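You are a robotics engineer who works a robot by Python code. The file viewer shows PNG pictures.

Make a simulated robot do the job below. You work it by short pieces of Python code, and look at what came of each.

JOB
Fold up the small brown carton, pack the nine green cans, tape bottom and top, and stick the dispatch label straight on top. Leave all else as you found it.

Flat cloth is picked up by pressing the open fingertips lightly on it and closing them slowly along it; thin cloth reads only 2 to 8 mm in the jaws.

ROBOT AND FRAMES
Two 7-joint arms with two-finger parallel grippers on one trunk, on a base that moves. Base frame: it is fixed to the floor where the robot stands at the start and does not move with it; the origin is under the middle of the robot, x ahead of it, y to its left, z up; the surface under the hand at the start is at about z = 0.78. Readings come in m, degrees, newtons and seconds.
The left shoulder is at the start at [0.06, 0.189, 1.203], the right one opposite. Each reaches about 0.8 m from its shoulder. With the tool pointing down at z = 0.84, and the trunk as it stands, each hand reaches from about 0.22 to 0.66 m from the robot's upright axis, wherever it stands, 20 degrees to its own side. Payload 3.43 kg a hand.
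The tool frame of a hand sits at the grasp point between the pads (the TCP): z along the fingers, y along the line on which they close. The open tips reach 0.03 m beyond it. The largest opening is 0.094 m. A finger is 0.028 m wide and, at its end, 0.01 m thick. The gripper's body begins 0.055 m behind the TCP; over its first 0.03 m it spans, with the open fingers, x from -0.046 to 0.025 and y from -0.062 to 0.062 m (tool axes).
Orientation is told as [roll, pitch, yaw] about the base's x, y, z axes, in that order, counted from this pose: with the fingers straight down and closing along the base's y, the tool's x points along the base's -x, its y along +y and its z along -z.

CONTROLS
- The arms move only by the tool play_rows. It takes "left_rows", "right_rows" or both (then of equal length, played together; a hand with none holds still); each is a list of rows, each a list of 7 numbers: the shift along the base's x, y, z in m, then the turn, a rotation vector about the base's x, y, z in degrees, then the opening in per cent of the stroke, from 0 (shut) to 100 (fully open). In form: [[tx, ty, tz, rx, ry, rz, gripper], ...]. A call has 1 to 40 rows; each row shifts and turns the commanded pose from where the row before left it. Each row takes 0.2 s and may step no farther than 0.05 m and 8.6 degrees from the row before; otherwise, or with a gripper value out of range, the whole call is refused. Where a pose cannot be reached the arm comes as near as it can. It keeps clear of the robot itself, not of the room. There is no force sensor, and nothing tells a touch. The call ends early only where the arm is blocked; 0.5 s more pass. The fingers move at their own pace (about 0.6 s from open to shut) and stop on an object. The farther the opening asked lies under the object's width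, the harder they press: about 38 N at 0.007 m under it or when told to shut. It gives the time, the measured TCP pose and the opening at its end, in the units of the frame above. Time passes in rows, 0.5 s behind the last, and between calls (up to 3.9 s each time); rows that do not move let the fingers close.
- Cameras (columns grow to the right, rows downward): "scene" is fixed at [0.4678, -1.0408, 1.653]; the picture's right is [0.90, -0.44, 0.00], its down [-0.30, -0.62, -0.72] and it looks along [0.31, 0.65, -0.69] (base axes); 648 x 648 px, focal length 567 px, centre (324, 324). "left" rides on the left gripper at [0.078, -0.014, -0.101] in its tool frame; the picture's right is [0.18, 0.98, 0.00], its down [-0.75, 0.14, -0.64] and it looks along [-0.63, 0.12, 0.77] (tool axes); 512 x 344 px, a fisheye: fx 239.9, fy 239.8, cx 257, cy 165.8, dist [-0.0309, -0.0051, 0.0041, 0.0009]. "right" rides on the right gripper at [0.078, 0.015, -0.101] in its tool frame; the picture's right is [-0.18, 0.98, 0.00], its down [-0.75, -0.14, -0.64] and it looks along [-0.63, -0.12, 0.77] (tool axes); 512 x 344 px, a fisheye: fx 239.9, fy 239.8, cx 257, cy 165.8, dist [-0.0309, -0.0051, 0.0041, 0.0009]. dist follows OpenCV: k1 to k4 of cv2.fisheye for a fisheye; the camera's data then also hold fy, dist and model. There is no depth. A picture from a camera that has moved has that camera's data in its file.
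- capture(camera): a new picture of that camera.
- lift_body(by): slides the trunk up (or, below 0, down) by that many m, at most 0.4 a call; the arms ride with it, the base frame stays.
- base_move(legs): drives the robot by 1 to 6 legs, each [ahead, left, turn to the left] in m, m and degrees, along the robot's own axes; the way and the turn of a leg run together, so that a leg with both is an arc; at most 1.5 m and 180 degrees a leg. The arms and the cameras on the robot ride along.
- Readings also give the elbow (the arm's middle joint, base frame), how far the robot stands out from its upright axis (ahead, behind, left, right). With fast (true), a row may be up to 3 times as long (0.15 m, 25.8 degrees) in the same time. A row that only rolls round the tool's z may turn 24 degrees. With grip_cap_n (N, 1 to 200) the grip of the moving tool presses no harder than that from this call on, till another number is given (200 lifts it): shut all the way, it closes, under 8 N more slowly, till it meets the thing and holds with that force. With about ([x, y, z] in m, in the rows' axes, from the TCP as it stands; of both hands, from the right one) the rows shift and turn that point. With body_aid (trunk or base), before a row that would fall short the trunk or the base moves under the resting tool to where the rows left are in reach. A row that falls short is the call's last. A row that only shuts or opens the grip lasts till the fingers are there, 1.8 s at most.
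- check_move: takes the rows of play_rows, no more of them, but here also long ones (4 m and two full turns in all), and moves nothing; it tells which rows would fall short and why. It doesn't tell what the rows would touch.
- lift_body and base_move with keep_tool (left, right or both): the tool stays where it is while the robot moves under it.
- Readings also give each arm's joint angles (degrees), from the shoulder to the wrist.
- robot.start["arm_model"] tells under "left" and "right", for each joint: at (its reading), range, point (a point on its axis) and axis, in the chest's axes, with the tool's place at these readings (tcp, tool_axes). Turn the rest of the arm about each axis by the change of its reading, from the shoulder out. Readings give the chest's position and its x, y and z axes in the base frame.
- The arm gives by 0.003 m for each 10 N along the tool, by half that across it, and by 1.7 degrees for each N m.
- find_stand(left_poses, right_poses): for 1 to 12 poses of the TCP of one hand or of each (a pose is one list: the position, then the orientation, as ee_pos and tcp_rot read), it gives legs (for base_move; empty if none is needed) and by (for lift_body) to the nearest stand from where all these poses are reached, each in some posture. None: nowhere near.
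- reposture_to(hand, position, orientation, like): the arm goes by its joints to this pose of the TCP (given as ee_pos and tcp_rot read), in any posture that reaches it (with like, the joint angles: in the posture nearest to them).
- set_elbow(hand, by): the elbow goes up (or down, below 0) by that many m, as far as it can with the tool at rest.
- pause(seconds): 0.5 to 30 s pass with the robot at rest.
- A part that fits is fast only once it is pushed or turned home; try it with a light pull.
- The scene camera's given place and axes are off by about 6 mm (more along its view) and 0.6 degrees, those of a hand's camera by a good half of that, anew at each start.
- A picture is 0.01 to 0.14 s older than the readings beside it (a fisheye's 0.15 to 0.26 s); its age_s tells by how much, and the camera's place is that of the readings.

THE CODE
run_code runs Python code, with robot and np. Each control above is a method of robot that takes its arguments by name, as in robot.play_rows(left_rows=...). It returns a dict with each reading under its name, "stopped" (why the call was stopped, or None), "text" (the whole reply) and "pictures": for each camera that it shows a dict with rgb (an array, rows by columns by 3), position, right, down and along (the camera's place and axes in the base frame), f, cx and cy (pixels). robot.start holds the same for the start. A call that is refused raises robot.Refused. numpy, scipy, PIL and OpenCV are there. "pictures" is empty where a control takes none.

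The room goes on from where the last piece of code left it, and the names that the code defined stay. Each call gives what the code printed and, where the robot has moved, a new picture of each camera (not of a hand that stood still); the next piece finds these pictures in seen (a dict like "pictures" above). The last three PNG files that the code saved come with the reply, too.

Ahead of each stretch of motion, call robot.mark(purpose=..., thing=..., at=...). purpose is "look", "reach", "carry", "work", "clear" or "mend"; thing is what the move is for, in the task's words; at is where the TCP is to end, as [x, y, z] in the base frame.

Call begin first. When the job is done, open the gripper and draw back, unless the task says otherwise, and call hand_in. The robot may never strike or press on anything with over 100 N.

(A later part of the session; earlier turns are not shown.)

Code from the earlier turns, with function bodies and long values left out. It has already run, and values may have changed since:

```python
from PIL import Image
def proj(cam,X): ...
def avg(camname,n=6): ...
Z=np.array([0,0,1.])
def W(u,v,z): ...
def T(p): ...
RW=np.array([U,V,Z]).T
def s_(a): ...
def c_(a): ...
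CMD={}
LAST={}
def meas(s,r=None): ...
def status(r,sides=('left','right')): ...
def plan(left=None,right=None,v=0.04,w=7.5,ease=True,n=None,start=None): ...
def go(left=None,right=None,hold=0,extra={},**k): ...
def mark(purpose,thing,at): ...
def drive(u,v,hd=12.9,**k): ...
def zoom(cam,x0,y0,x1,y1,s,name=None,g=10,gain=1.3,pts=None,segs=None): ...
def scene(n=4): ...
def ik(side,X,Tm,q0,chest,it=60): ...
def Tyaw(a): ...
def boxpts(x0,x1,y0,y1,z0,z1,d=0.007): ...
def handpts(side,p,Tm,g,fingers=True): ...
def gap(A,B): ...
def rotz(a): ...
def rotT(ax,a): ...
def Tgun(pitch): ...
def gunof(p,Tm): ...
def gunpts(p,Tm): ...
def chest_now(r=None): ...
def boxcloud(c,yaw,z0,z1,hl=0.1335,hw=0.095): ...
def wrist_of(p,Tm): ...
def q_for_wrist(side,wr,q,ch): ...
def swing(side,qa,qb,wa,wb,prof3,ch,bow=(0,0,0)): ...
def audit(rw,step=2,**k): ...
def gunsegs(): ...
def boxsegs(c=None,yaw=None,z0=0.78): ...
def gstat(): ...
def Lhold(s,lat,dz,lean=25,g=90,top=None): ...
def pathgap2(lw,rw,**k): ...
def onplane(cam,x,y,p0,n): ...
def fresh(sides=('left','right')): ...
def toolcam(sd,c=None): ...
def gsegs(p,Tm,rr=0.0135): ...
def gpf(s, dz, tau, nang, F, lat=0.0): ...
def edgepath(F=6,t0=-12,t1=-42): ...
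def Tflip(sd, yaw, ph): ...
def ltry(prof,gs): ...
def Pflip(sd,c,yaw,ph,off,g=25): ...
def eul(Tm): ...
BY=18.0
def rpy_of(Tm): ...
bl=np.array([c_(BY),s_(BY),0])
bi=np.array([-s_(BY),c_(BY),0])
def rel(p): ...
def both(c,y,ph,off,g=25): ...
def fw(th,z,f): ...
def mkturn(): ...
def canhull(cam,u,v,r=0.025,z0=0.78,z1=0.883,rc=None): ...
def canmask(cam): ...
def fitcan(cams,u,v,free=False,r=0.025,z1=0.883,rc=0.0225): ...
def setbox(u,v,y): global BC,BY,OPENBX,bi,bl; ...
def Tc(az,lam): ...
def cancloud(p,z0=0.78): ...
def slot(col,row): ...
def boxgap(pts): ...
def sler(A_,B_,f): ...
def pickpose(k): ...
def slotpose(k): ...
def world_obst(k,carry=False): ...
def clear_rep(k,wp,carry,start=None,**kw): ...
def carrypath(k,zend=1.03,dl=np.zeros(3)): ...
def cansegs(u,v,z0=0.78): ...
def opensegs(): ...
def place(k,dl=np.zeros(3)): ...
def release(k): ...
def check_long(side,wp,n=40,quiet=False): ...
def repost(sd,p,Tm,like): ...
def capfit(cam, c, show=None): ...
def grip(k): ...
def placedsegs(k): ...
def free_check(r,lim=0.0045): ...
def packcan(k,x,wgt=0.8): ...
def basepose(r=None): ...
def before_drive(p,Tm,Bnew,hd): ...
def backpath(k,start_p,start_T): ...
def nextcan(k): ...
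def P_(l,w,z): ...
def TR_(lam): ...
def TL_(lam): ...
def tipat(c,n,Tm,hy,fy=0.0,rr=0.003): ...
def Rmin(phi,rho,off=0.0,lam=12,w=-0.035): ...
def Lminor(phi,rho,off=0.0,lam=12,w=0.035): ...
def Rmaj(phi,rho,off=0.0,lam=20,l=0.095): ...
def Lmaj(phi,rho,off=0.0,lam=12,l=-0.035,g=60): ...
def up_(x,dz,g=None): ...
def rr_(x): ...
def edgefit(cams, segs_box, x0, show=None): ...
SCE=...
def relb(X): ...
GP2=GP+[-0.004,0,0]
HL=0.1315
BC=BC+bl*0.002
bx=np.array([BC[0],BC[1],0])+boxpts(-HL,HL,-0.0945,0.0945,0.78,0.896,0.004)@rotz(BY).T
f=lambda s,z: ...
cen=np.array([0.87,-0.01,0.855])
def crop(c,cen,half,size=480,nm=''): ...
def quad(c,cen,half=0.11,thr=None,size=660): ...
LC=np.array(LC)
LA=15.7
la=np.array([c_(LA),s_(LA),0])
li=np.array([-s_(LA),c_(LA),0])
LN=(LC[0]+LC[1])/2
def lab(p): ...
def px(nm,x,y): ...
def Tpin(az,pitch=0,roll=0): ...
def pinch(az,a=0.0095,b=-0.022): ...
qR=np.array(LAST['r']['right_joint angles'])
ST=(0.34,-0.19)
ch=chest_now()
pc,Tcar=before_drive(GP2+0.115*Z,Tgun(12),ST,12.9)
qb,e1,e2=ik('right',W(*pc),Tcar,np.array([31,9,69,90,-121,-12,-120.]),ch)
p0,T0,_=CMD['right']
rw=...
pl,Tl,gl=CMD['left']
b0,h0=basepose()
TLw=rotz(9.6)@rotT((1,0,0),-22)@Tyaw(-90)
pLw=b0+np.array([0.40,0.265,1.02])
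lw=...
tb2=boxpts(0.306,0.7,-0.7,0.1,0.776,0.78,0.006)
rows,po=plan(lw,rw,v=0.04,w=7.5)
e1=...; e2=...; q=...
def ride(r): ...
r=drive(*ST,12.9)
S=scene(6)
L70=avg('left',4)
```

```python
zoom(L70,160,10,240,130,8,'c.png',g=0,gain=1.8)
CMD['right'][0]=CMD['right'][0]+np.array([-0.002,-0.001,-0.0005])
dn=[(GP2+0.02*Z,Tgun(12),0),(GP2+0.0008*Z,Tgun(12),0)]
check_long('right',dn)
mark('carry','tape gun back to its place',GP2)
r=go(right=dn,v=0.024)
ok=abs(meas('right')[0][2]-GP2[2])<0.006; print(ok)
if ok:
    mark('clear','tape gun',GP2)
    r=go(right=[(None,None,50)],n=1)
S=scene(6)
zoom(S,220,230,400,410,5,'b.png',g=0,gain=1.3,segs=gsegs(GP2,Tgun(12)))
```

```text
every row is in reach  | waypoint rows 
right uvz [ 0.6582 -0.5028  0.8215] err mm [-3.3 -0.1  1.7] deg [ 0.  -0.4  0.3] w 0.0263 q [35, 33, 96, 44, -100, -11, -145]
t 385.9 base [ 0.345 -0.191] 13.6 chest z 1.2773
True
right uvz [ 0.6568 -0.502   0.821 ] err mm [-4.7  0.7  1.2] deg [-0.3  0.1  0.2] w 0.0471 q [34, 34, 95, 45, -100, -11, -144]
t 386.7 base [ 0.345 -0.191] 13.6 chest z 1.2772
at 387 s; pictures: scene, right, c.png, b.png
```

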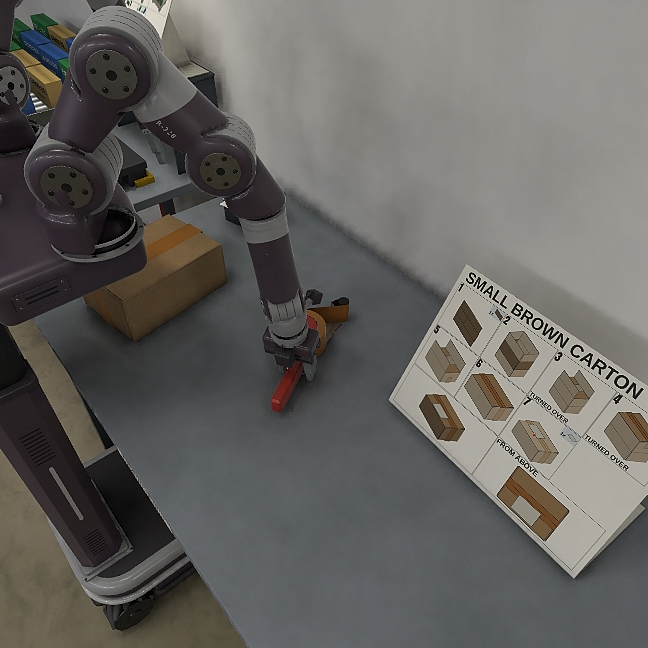

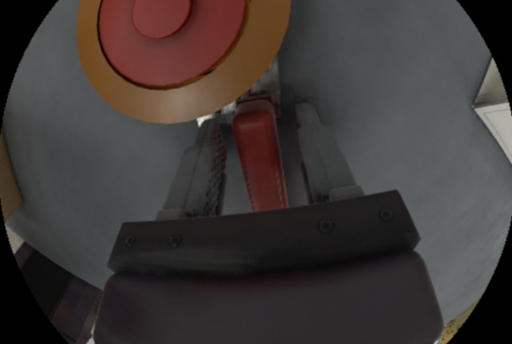

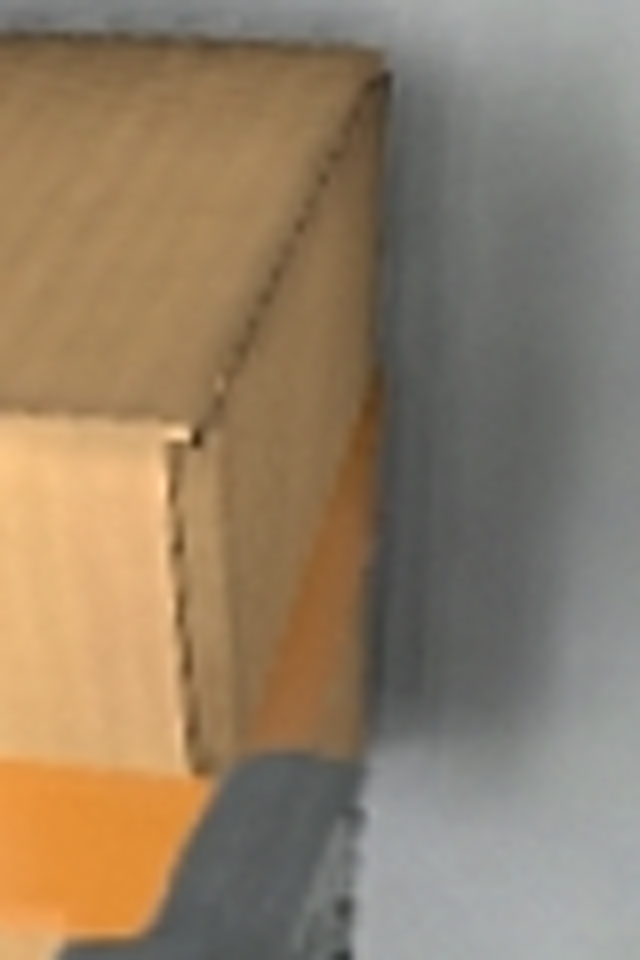

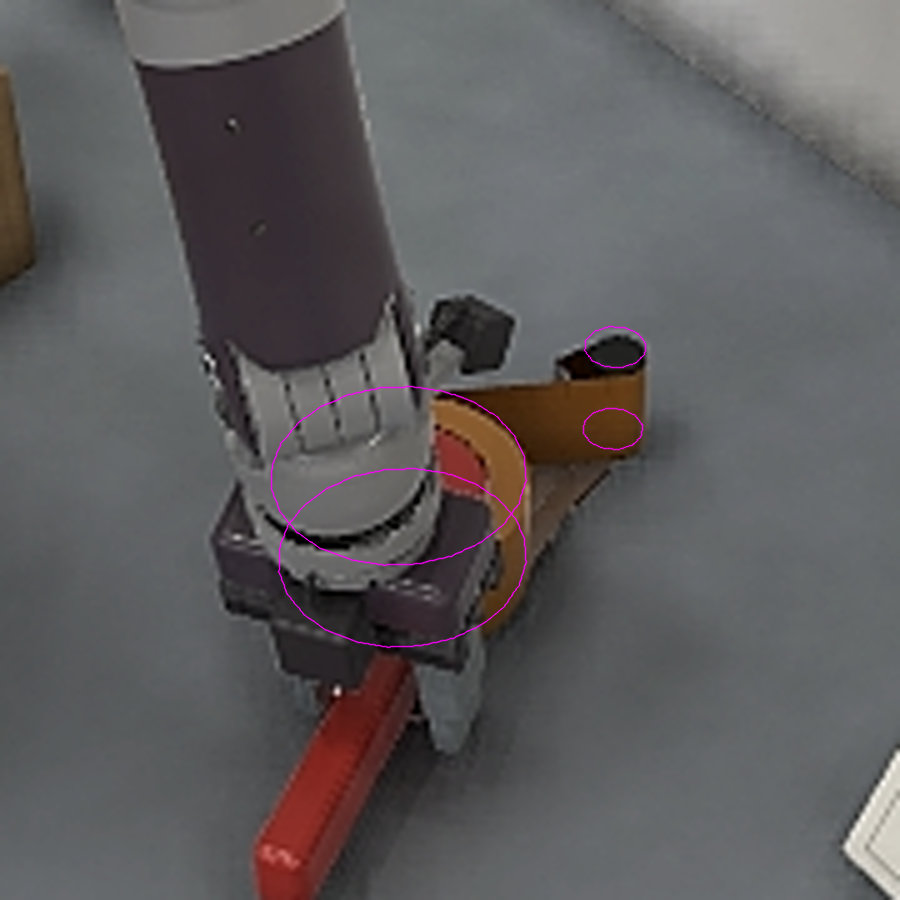

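```python
CMD['right'][0]=CMD['right'][0]+np.array([-0.002,0,0.0005])
q=quad(L70,cen); print(np.round(q,1)); print([np.round(proj(L70,W(*p)),1) for p in LC])
PP,TP=pinch(76,0.009,-0.020); zP=T(TP[:,2]); print(PP)
bx=np.array([BC[0],BC[1],0])+boxpts(-HL,HL,-0.0945,0.0945,0.78,0.896,0.004)@rotz(BY).T
dp=np.r_[LN[:2],0]+np.vstack([boxpts(0.035,0.142,-0.058,0.058,0.78,0.854,0.004),boxpts(0.025,0.035,-0.048,0.048,0.848,0.855,0.003)])@rotz(LA).T
gh=gunpts(GP2,Tgun(12)); tb3=boxpts(0.5,1.05,-0.6,0.1,0.776,0.78,0.008)
p0,T0,_=CMD['right']; PRE=PP-zP*0.05
rw=[(p0+np.array([0,0.002,0.062]),T0,50),
    (np.array([0.70,-0.40,0.915]),sler(T0,TP,0.30),42),
    (np.array([0.775,-0.235,0.895]),sler(T0,TP,0.70),34),
    (PRE-zP*0.025+0.004*Z,sler(T0,TP,0.96),30),(PRE,TP,30)]
check_long('right',rw+[(PP,TP,30)])
ch=chest_now(); q=np.array(LAST['r']['right_joint angles'])
rows,po=plan(None,rw,v=0.04,w=7.5)
for (p,Tm,g) in po['right']+[(PP,TP,30)]:
    A=handpts('right',p,Tm,g); q,e1,e2=ik('right',W(*p),Tm,q,ch)
    print(p.round(2),'box %d table %d disp %d gun %d'%tuple(1e3*gap(x,A) for x in (bx,tb3,dp,gh)),q.round(0),round(e1,1))
```

```text
[[301.2 109.7]
 [314.4  69.5]
 [393.9  87.2]
 [371.5 120.7]]
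[array([312.6,  71.6]), array([299.6, 111.5]), array([370.2, 122.4]), array([392.4,  89.3])]
[ 0.83606249 -0.05012223  0.8557    ]
right hand would fall short: row 39, 40 (row 39: the arm would meet the robot's body; short by 0.015 m and 0.0 degrees; the last pose is in reach with the trunk moved by -0.05 m; with body_aid the robot looks for a place  | waypoint rows [4, 14, 27, 35, 37, 40]
[ 0.66 -0.5   0.84] box 263 table 31 disp 444 gun 10 [  34.   28.   92.   53.  -99.  -11. -145.] 0.0
[ 0.66 -0.5   0.88] box 265 table 67 disp 452 gun 20 [  34.   19.   89.   64. -101.  -11. -142.] 0.0
[ 0.66 -0.49  0.89] box 267 table 78 disp 454 gun 32 [  35.   23.   79.   73. -107.  -15. -134.] 0.0
[ 0.67 -0.47  0.91] box 246 table 86 disp 427 gun 33 [  32.   27.   70.   78. -110.  -21. -127.] 0.0
[ 0.69 -0.43  0.91] box 216 table 91 disp 392 gun 31 [  29.   31.   65.   80. -110.  -26. -120.] 0.0
[ 0.7  -0.4   0.91] box 187 table 92 disp 358 gun 31 [  26.   35.   61.   80. -109.  -32. -115.] 0.0
[ 0.71 -0.37  0.91] box 161 table 90 disp 327 gun 35 [  23.   39.   58.   78. -108.  -39. -111.] 0.0
[ 0.73 -0.34  0.91] box 134 table 88 disp 294 gun 49 [  20.   44.   57.   74. -105.  -45. -107.] 0.0
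[ 0.74 -0.31  0.91] box 105 table 84 disp 260 gun 60 [  16.   50.   55.   70. -102.  -51. -103.] 0.0
[ 0.76 -0.28  0.9 ] box 79 table 81 disp 226 gun 53 [ 12.  56.  53.  65. -98. -57. -99.] 0.0
[ 0.77 -0.25  0.9 ] box 64 table 77 disp 193 gun 58 [  9.  63.  51.  59. -93. -63. -95.] 0.0
[ 0.78 -0.22  0.89] box 67 table 73 disp 160 gun 58 [  5.  70.  49.  52. -88. -69. -91.] 0.0
[ 0.8  -0.18  0.88] box 69 table 56 disp 125 gun 42 [  0.  80.  44.  45. -83. -74. -86.] 0.0
[ 0.81 -0.15  0.87] box 54 table 38 disp 90 gun 20 [ -4.  91.  35.  39. -76. -78. -81.] 0.0
[ 0.82 -0.12  0.86] box 53 table 24 disp 54 gun 26 [ -9. 104.  23.  36. -69. -81. -75.] 0.0
[ 0.82 -0.1   0.86] box 53 table 19 disp 36 gun 38 [-12. 111.  15.  35. -65. -82. -73.] 0.0
[ 0.84 -0.05  0.86] box 59 table 19 disp 7 gun 87 [-18. 120.   3.  30. -60. -76. -67.] 0.0
at 387 s; pictures: scene
```

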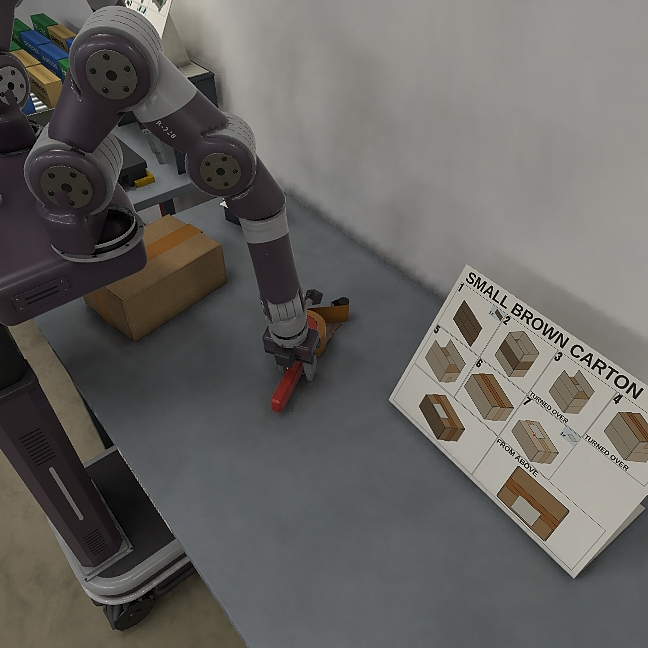

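```python
PRE=PP-zP*0.045
rw=[(p0+np.array([0,0.002,0.062]),T0,50),
    (np.array([0.705,-0.39,0.925]),sler(T0,TP,0.30),42),
    (np.array([0.775,-0.23,0.935]),sler(T0,TP,0.70),34),
    (PRE+0.075*Z,TP,30)]
if check_long('right',rw):
    mark('reach','dispatch label',PRE)
    r=go(right=rw,v=0.042,w=7.5)
    z0=r['chest position'][2]
    r=robot.lift_body(by=-0.075,keep_tool='left'); CMD['right'][0]=CMD['right'][0]-0.075*Z; status(r)
    check_long('right',[(PP,TP,30)])
    R71=avg('right',5); L71=avg('left',5); S=scene(5)
    zoom(R71,130,20,390,220,4,'a.png',g=10,gain=1.5,segs=[(LC[i],LC[i-1]) for i in range(4)])
    zoom(L71,220,40,420,220,5,'b.png',g=10,gain=1.2,segs=[(LC[i],LC[i-1]) for i in range(4)])
```

```text
every row is in reach  | waypoint rows 
right uvz [ 0.8222 -0.0947  0.9293] err mm [-3.  -1.  -1.4] deg [-0.3 -0.2  0.4] w 0.0279 q [-12, 85, 36, 43, -64, -83, -77]
t 390.5 base [ 0.345 -0.191] 13.6 chest z 1.2836
left uvz [0.7425 0.0797 1.0218] err mm [ 1.2 -0.9  1.8] deg [-0.4 -0.4 -0.6] w 0.0664 q [25, 15, 41, 93, -146, -42, 47]
right uvz [ 0.8224 -0.0948  0.855 ] err mm [-2.8 -1.  -0.7] deg [-0.4 -0.2  0.3] w 0.0279 q [-12, 89, 32, 45, -64, -83, -78]
t 393.2 base [ 0.345 -0.191] 13.6 chest z 1.2181
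every row is in reach  | waypoint rows
at 393 s; pictures: scene, right, a.png, b.png
```

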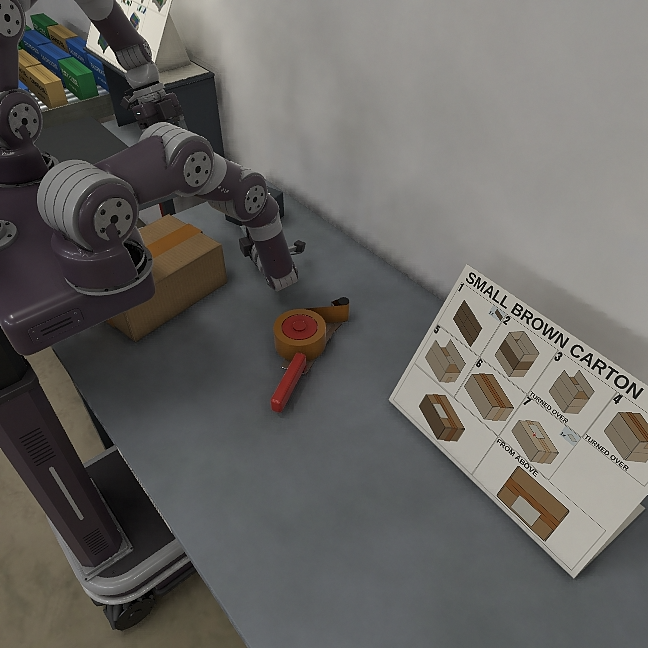

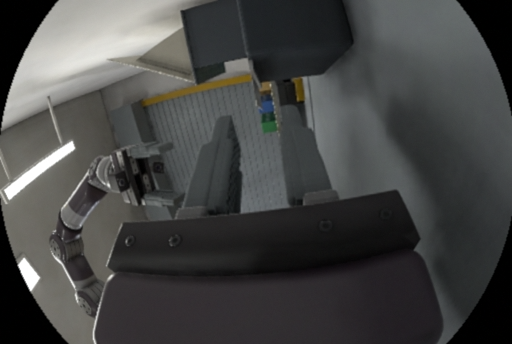

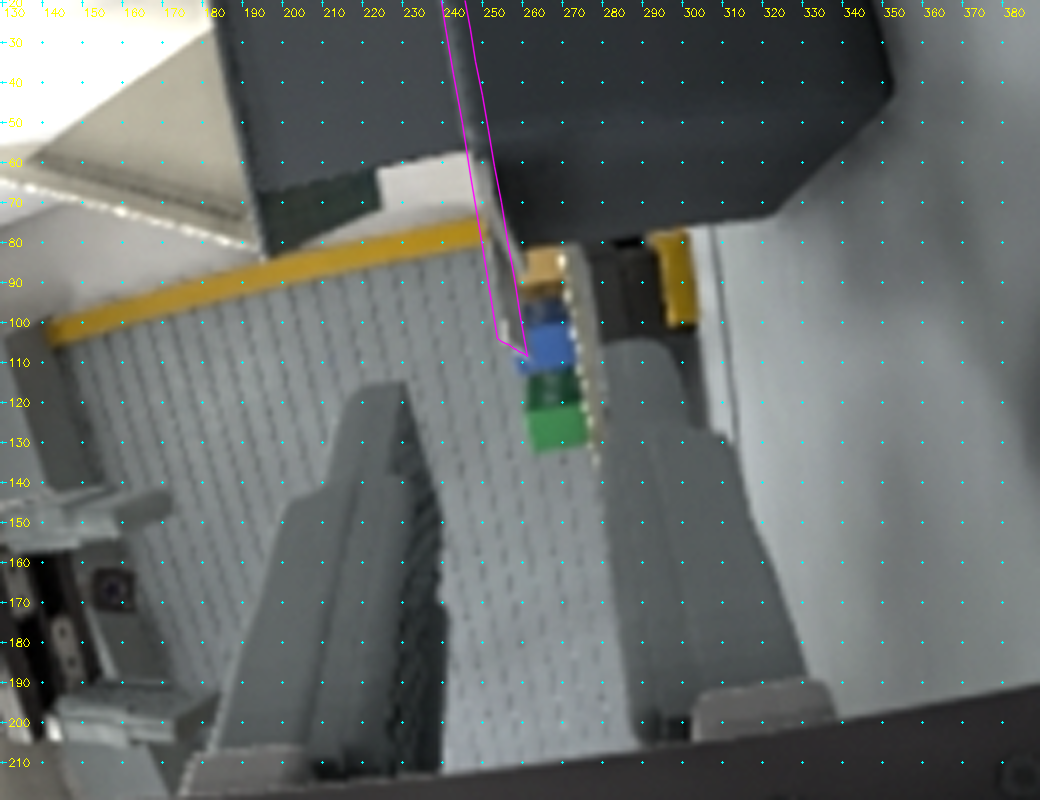

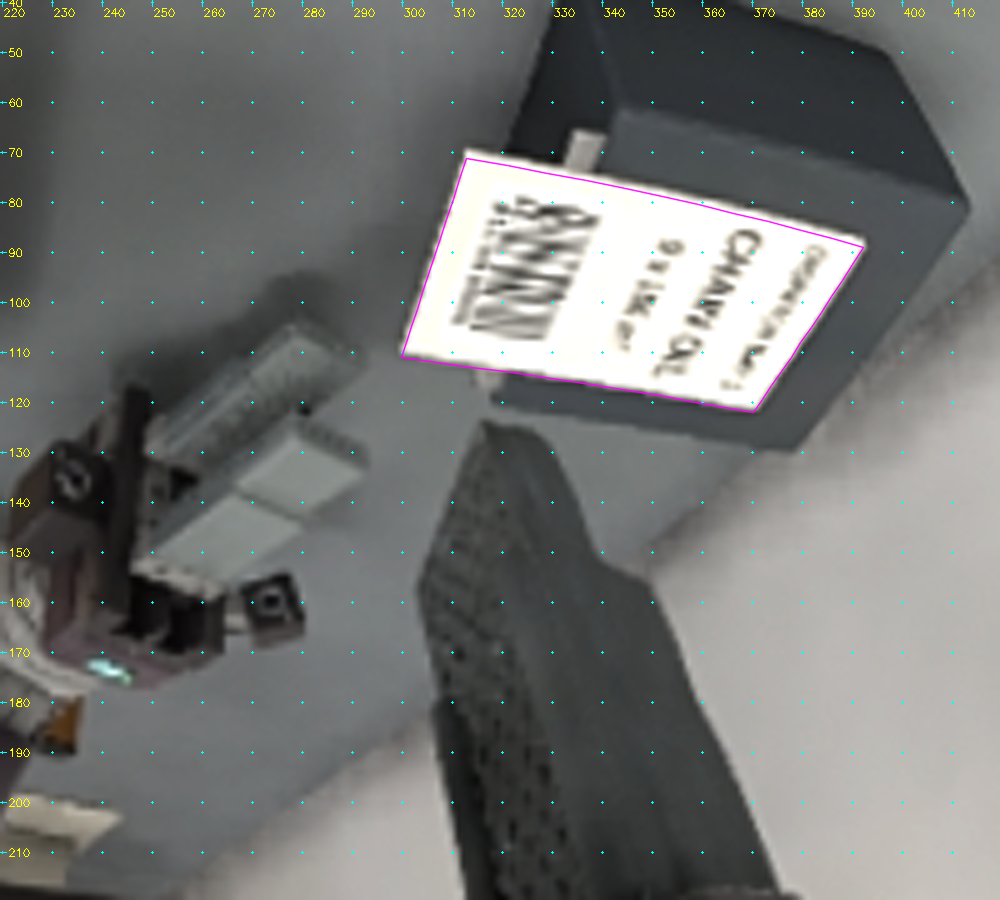

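```python
pm,Tmm=toolcam('right',R71); print(pm, CMD['right'][0])
def fsegs(p,Tm,w,hw=0.012):
    sg=[]
    for sy in (1,-1):
        P=[np.array(p)+T(Tm@np.array([x,sy*w/2,z])) for x,z in [(0.014,-0.01),(hw,0.03),(-hw,0.03),(-0.014,-0.01)]]; sg+=list(zip(P[:-1],P[1:]))
    return sg
bar=[(LN+la*0.025+li*b-0.001*Z,LN+la*0.035+li*b-0.001*Z) for b in (-0.047,0.048)]
zoom(R71,205,50,305,150,10,'a.png',g=10,gain=1.6,segs=fsegs(pm,Tmm,0.028)+[(LC[0],LC[1])])
zoom(L71,250,80,340,160,11,'b.png',g=10,gain=1.2,segs=fsegs(pm,Tmm,0.028)+bar+fsegs(PP,TP,0.0))
```

```text
[ 0.82108176 -0.09309266  0.85318776] [ 0.825176   -0.09378554  0.8557    ]
at 393 s; pictures: a.png, b.png
```

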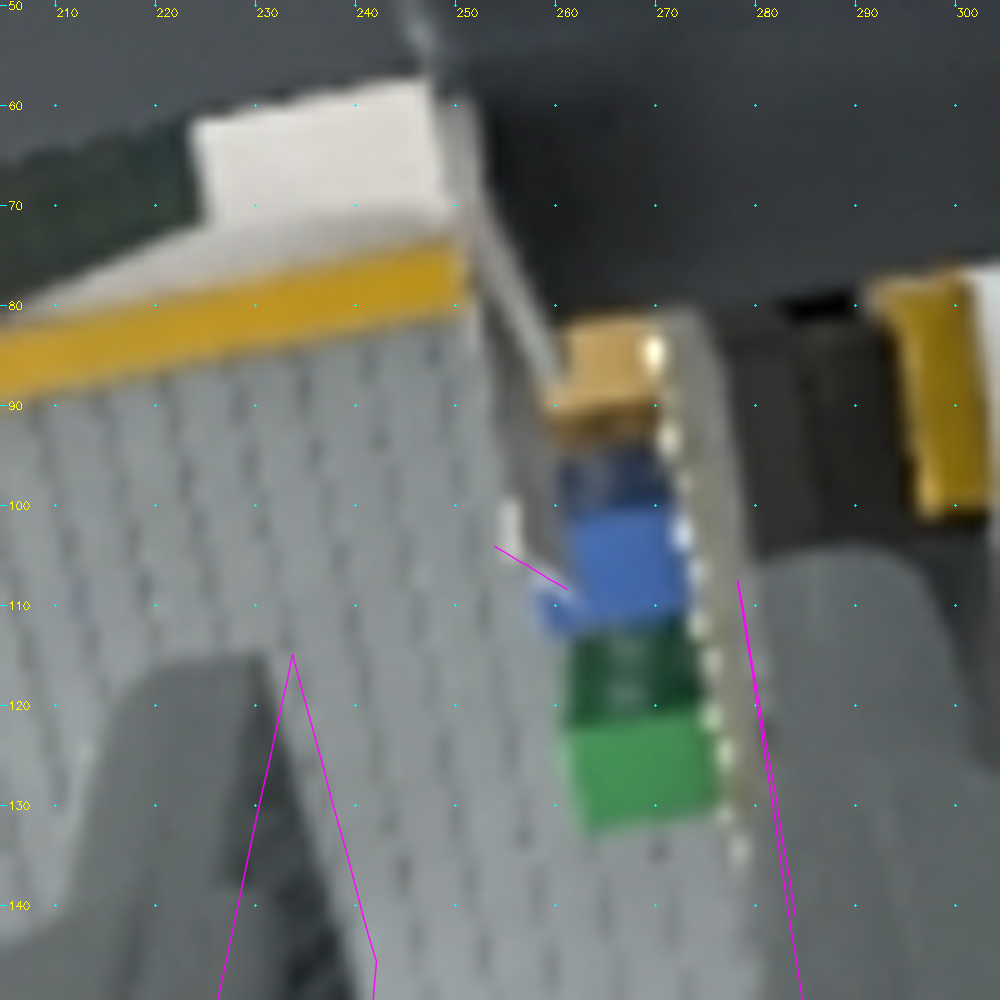

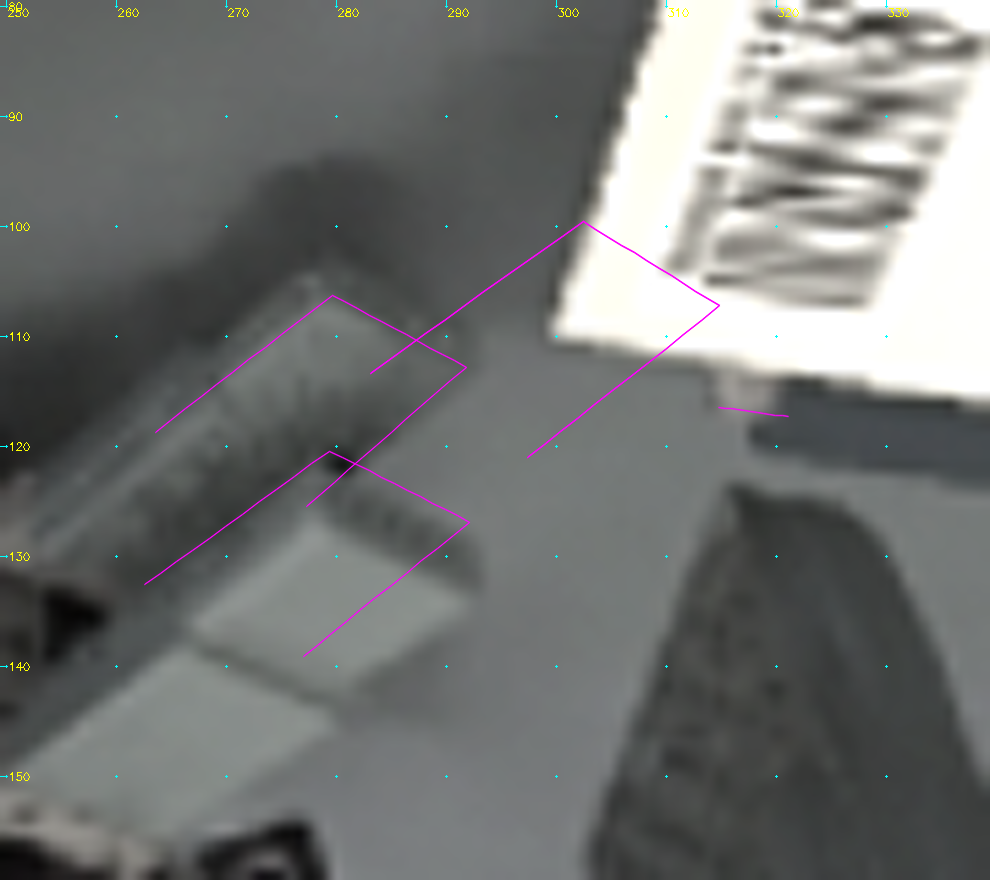

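```python
CMD['right'][0]=CMD['right'][0]+np.array([-0.0033,0,-0.001])
PP,TP=pinch(76,0.008,-0.020)
mark('reach','dispatch label',PP)
r=go(right=[(PP,TP,16)],v=0.016)
R72=avg('right',4); L72=avg('left',4)
pm,Tmm=toolcam('right',R72)
zoom(R72,205,70,305,170,9,'a.png',g=10,gain=1.6)
zoom(L72,260,70,350,150,11,'b.png',g=10,gain=1.1,segs=bar)
```

```text
right uvz [ 0.8351 -0.0513  0.8553] err mm [ 0.  -0.9 -0.4] deg [-0.5 -0.2  0.5] w 0.0154 q [-18, 91, 29, 41, -60, -80, -74]
t 394.7 base [ 0.345 -0.191] 13.6 chest z 1.2108
at 395 s; pictures: scene, right, a.png, b.png
```

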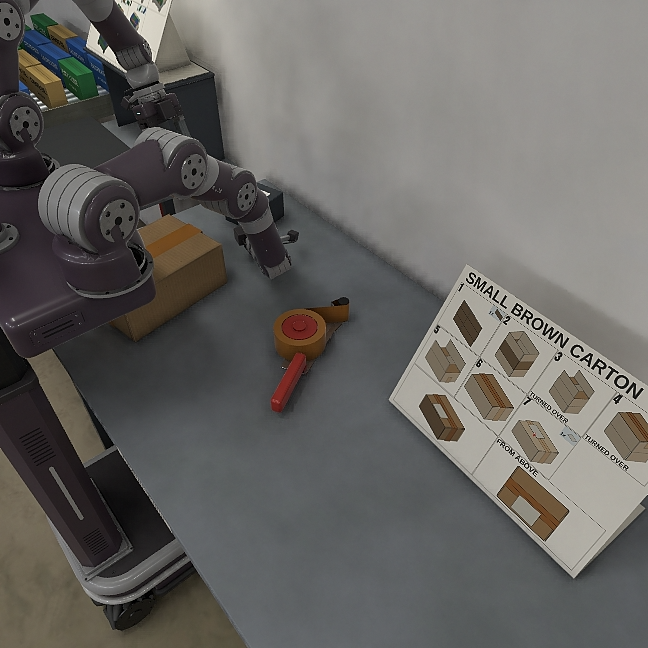

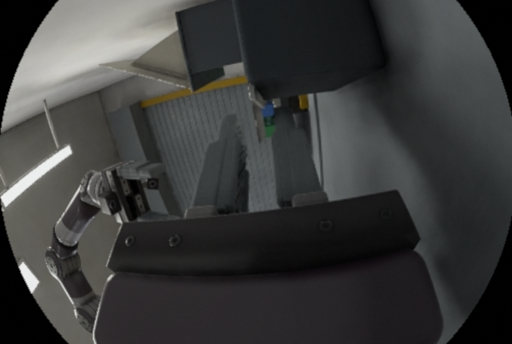

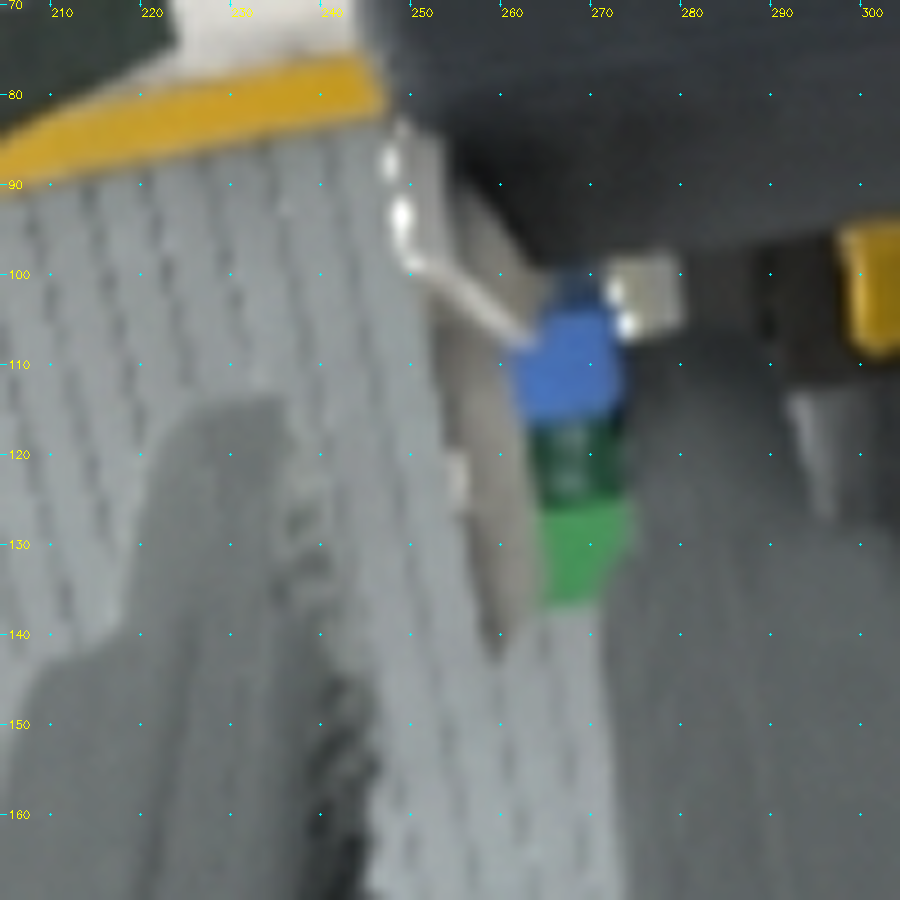

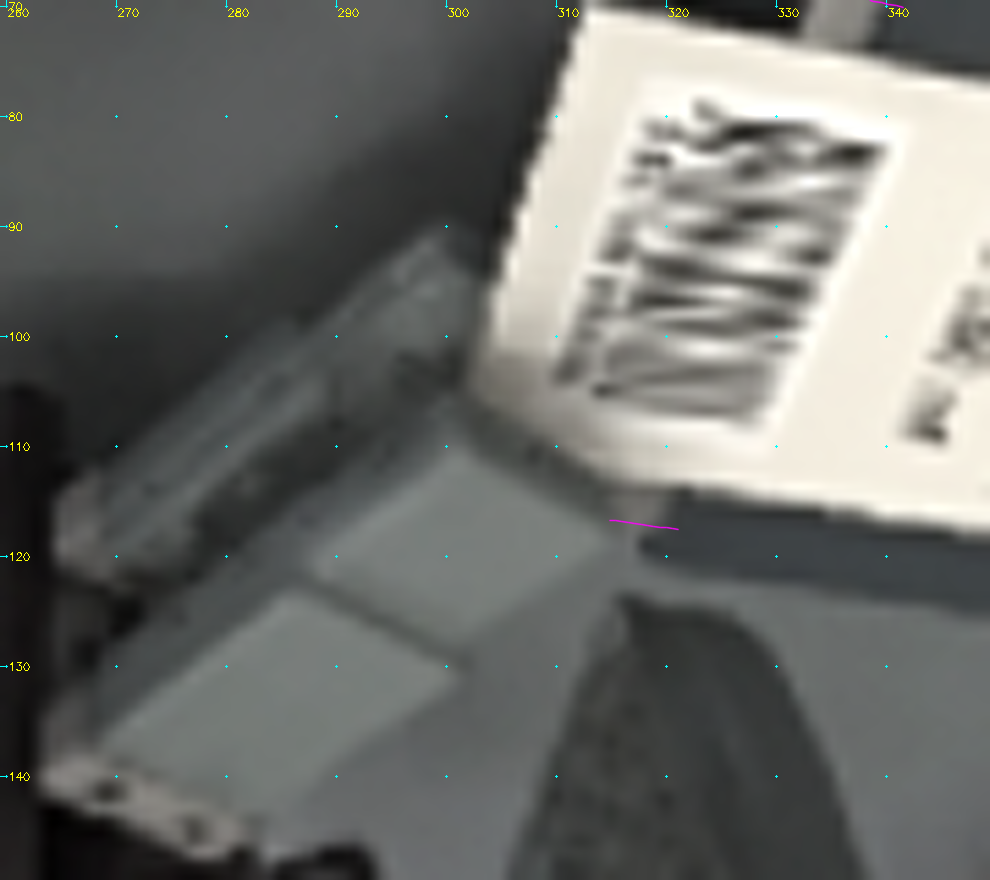

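```python
mark('work','pinch and peel the dispatch label',PP-la*0.02+0.035*Z)
r=go(right=[(None,None,0)],n=1)
R73=avg('right',3); L73=avg('left',3)
r=go(right=[(PP-la*0.005+0.006*Z,TP,0),(PP-la*0.02+0.035*Z,TP,0)],v=0.008)
R74=avg('right',4); L74=avg('left',4)
a=zoom(R73,195,40,315,170,5,g=0,gain=1.6); b=zoom(R74,195,40,315,170,5,g=0,gain=1.6); Image.fromarray(np.hstack([a,b])).save('a.png')
a=zoom(L73,260,40,420,180,4,g=0,gain=1.1); b=zoom(L74,260,40,420,180,4,g=0,gain=1.1); Image.fromarray(np.hstack([a,b])).save('b.png')
```

```text
right uvz [ 0.8352 -0.051   0.8555] err mm [ 0.1 -0.7 -0.2] deg [-0.1 -0.2  0.5] w 0.0000 q [-18, 91, 28, 41, -60, -80, -74]
t 395.3 base [ 0.345 -0.191] 13.6 chest z 1.2109
right uvz [ 0.8152 -0.0564  0.8902] err mm [-0.7 -0.6 -0.5] deg [-0.2 -0.1  0.3] w 0.0000 q [-18, 78, 37, 52, -58, -83, -79]
t 397.1 base [ 0.345 -0.191] 13.6 chest z 1.2108
at 397 s; pictures: scene, right, a.png, b.png
```

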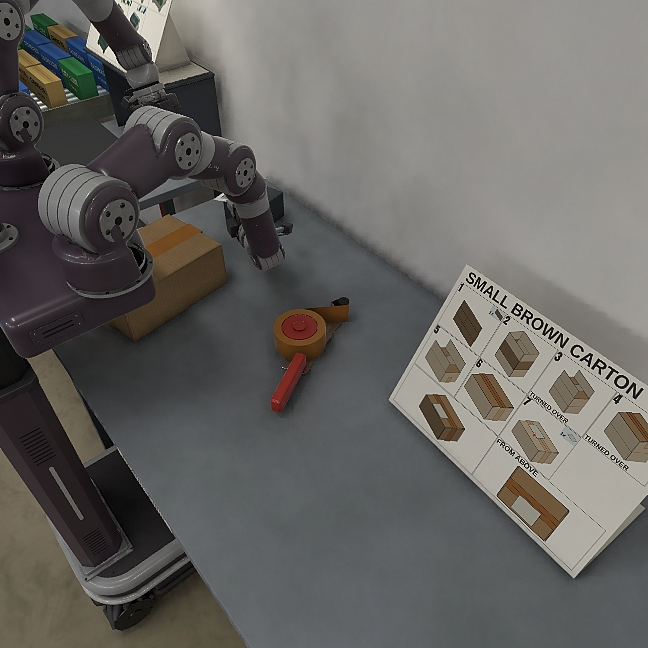

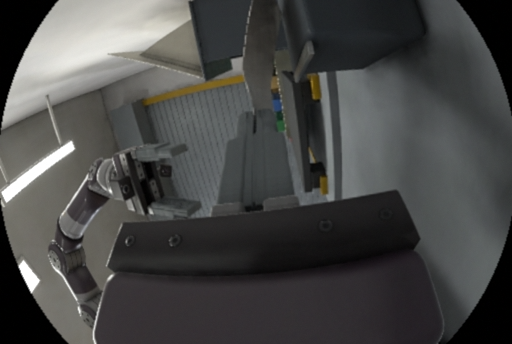

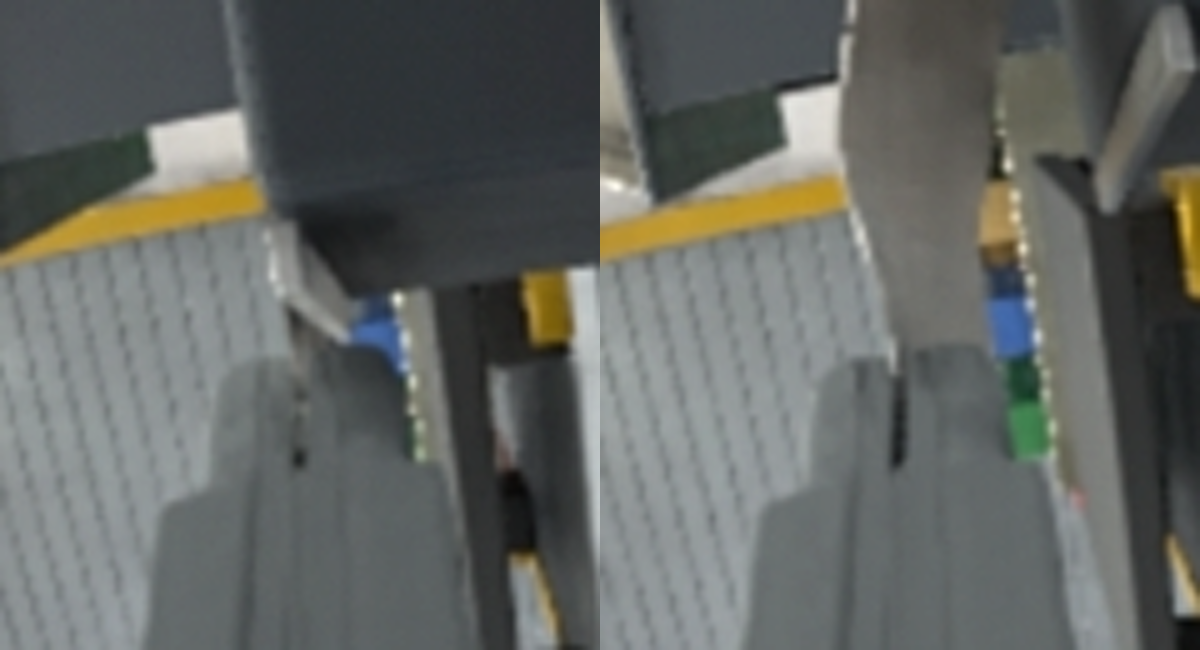

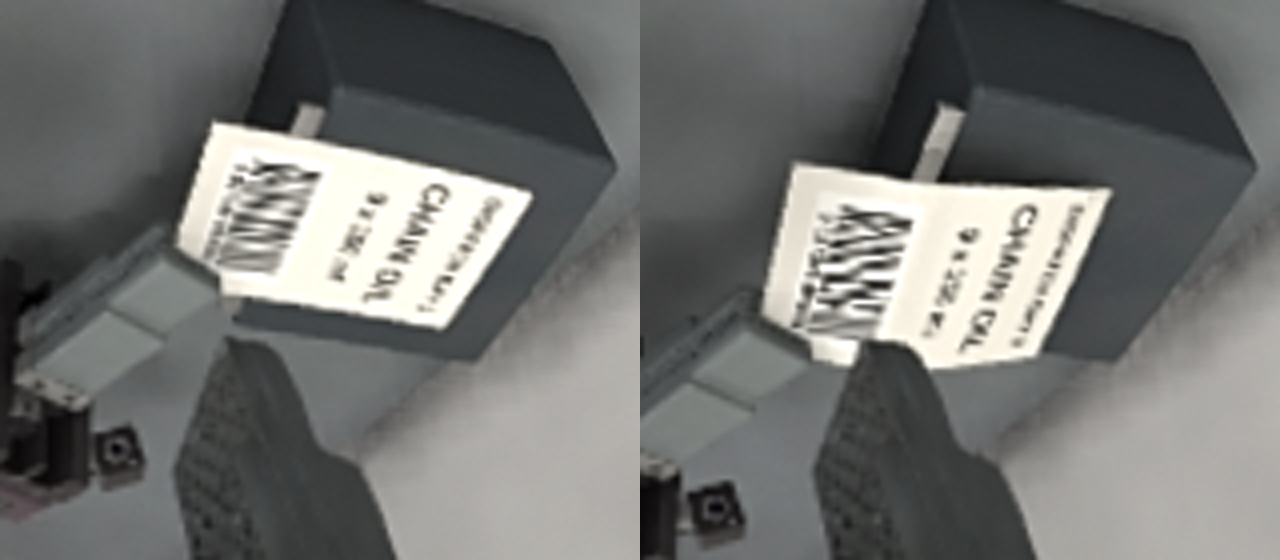

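```python
S=scene(5)
pm,Tmm=toolcam('right',R74)
def labshape(angs,p=None,Tm=None,n=None):
    # the label's outline for bend angles (deg, downward) of equal segments; rides with the right tool
    p=CMD['right'][0] if p is None else p; Tm=CMD['right'][1] if Tm is None else Tm
    Rr=RW.T@Tm@TP.T@RW; o=np.array(p)+Rr@(LN-PP); pts=[np.zeros(3)]; d=0.115/len(angs)
    for a in angs: pts.append(pts[-1]+d*(la*c_(a)-Z*s_(a)))
    Lf=[o+Rr@(q+li*0.038) for q in pts]; Rt=[o+Rr@(q-li*0.038) for q in pts]
    return np.array(Lf),np.array(Rt)
def labsegs(Lf,Rt): return list(zip(Lf[:-1],Lf[1:]))+list(zip(Rt[:-1],Rt[1:]))+list(zip(Lf,Rt))
sg=labsegs(*labshape([0,3,14,22,26]))
zoom(L74,280,60,400,150,9,'a.png',g=10,gain=1.0,segs=sg)
zoom(R74,200,0,330,130,7,'b.png',g=10,gain=1.6,segs=sg)
zoom(S,200,160,300,250,9,'c.png',g=10,gain=1.3,segs=sg)
```

```text
at 397 s; pictures: a.png, b.png, c.png
```

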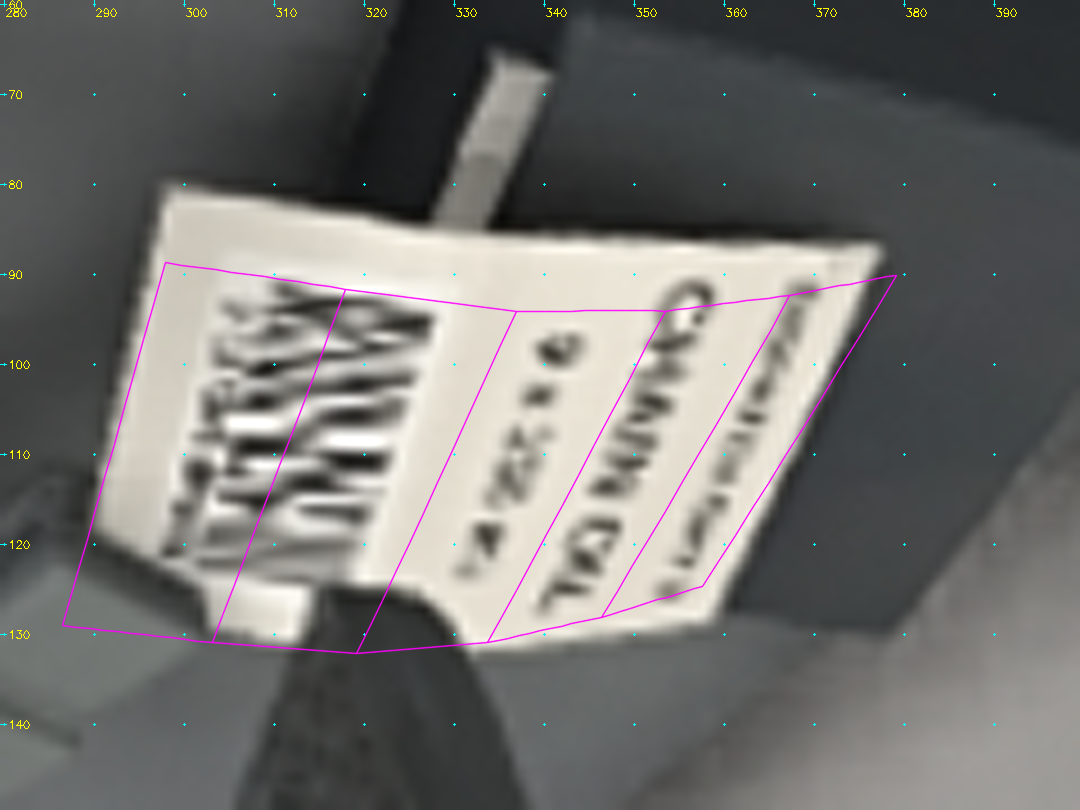

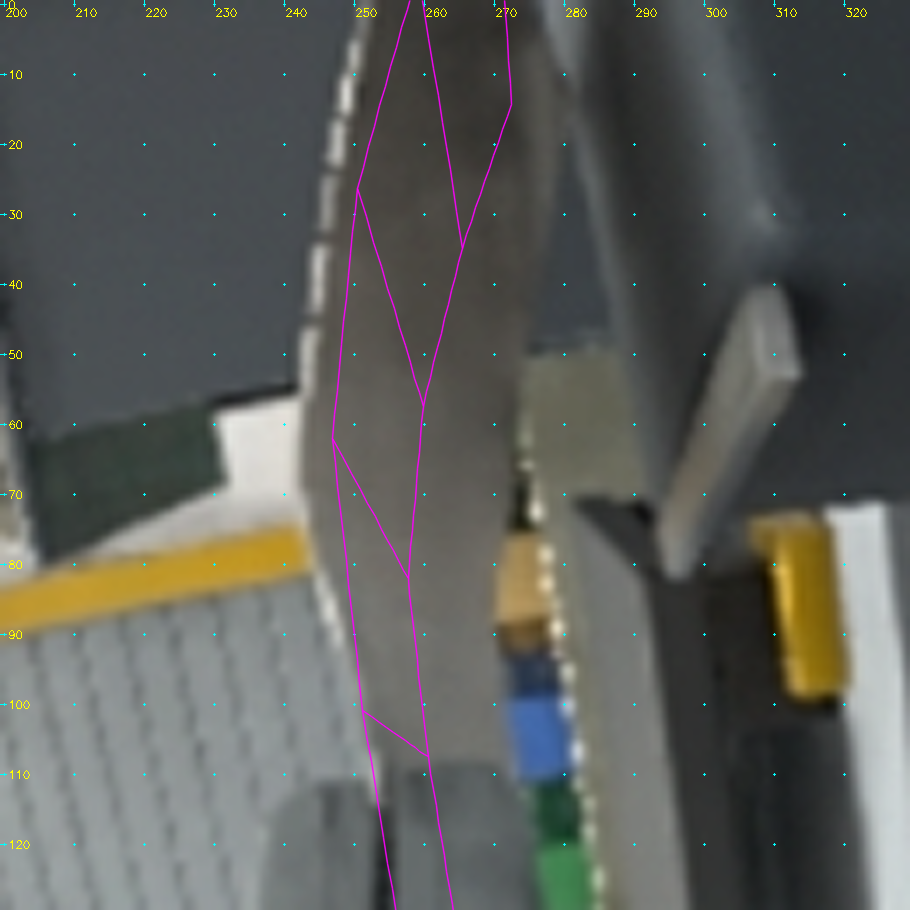

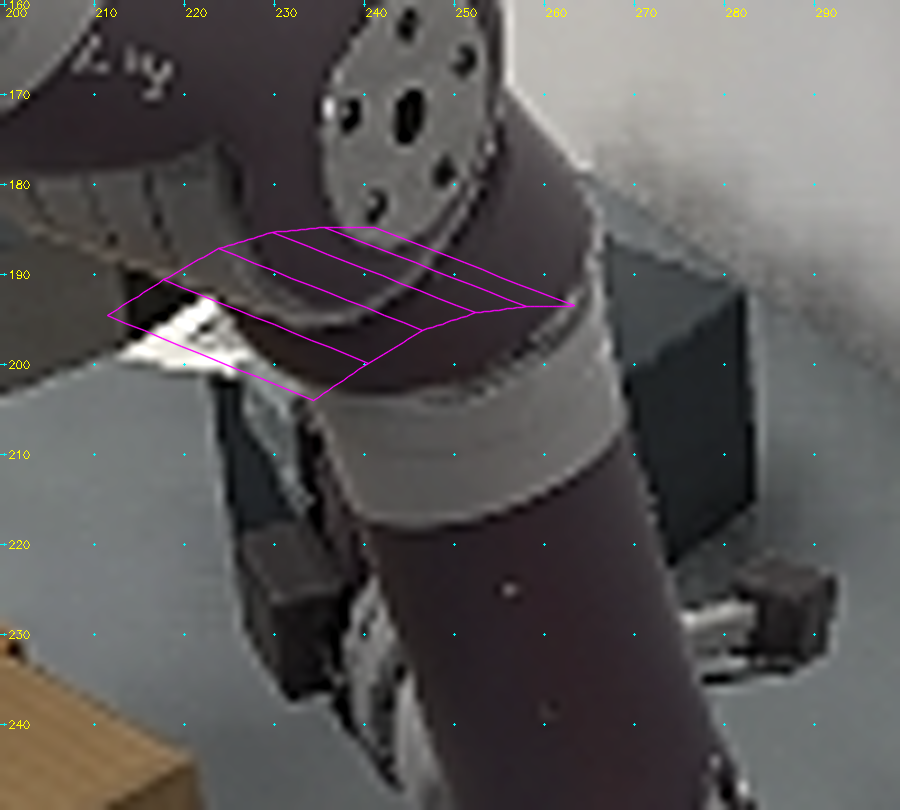

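```python
setbox(0.5592,-0.0983,9.4); BC[2]=0.897
LNt=BC-bl*0.0575-bi*0.047; LNt[2]=0.896
Rl=rotz(BY-LA); PT=LNt+Rl@(PP-LN); TT=RW@Rl@RW.T@TP; print(PT)
p0=CMD['right'][0]; pa=np.array([PT[0]+0.19,PT[1]+0.004,0.975])
rw=[(p0+np.array([-0.012,-0.02,0.035]),sler(TP,TT,0.15),0),(p0*0.4+pa*0.6+0.022*Z,sler(TP,TT,0.6),0),(pa,TT,0)]
if check_long('right',rw):
    mark('carry','dispatch label',pa)
    r=go(right=rw,v=0.022)
    R75=avg('right',4); L75=avg('left',4); S=scene(5)
    sg=labsegs(*labshape([0,3,14,22,26]))
    zoom(L75,170,90,370,240,5,'a.png',g=10,gain=1.0,segs=sg)
    zoom(R75,200,0,360,140,6,'b.png',g=10,gain=1.6,segs=sg)
```

```text
[ 0.51089945 -0.20062164  0.896     ]
every row is in reach  | waypoint rows 
right uvz [ 0.702  -0.1967  0.9749] err mm [ 1.1 -0.1 -0.1] deg [-0.3 -0.2  0.4] w 0.0000 q [3, 44, 62, 87, -73, -94, -103]
t 399.8 base [ 0.345 -0.191] 13.6 chest z 1.2111
at 400 s; pictures: scene, right, a.png, b.png
```

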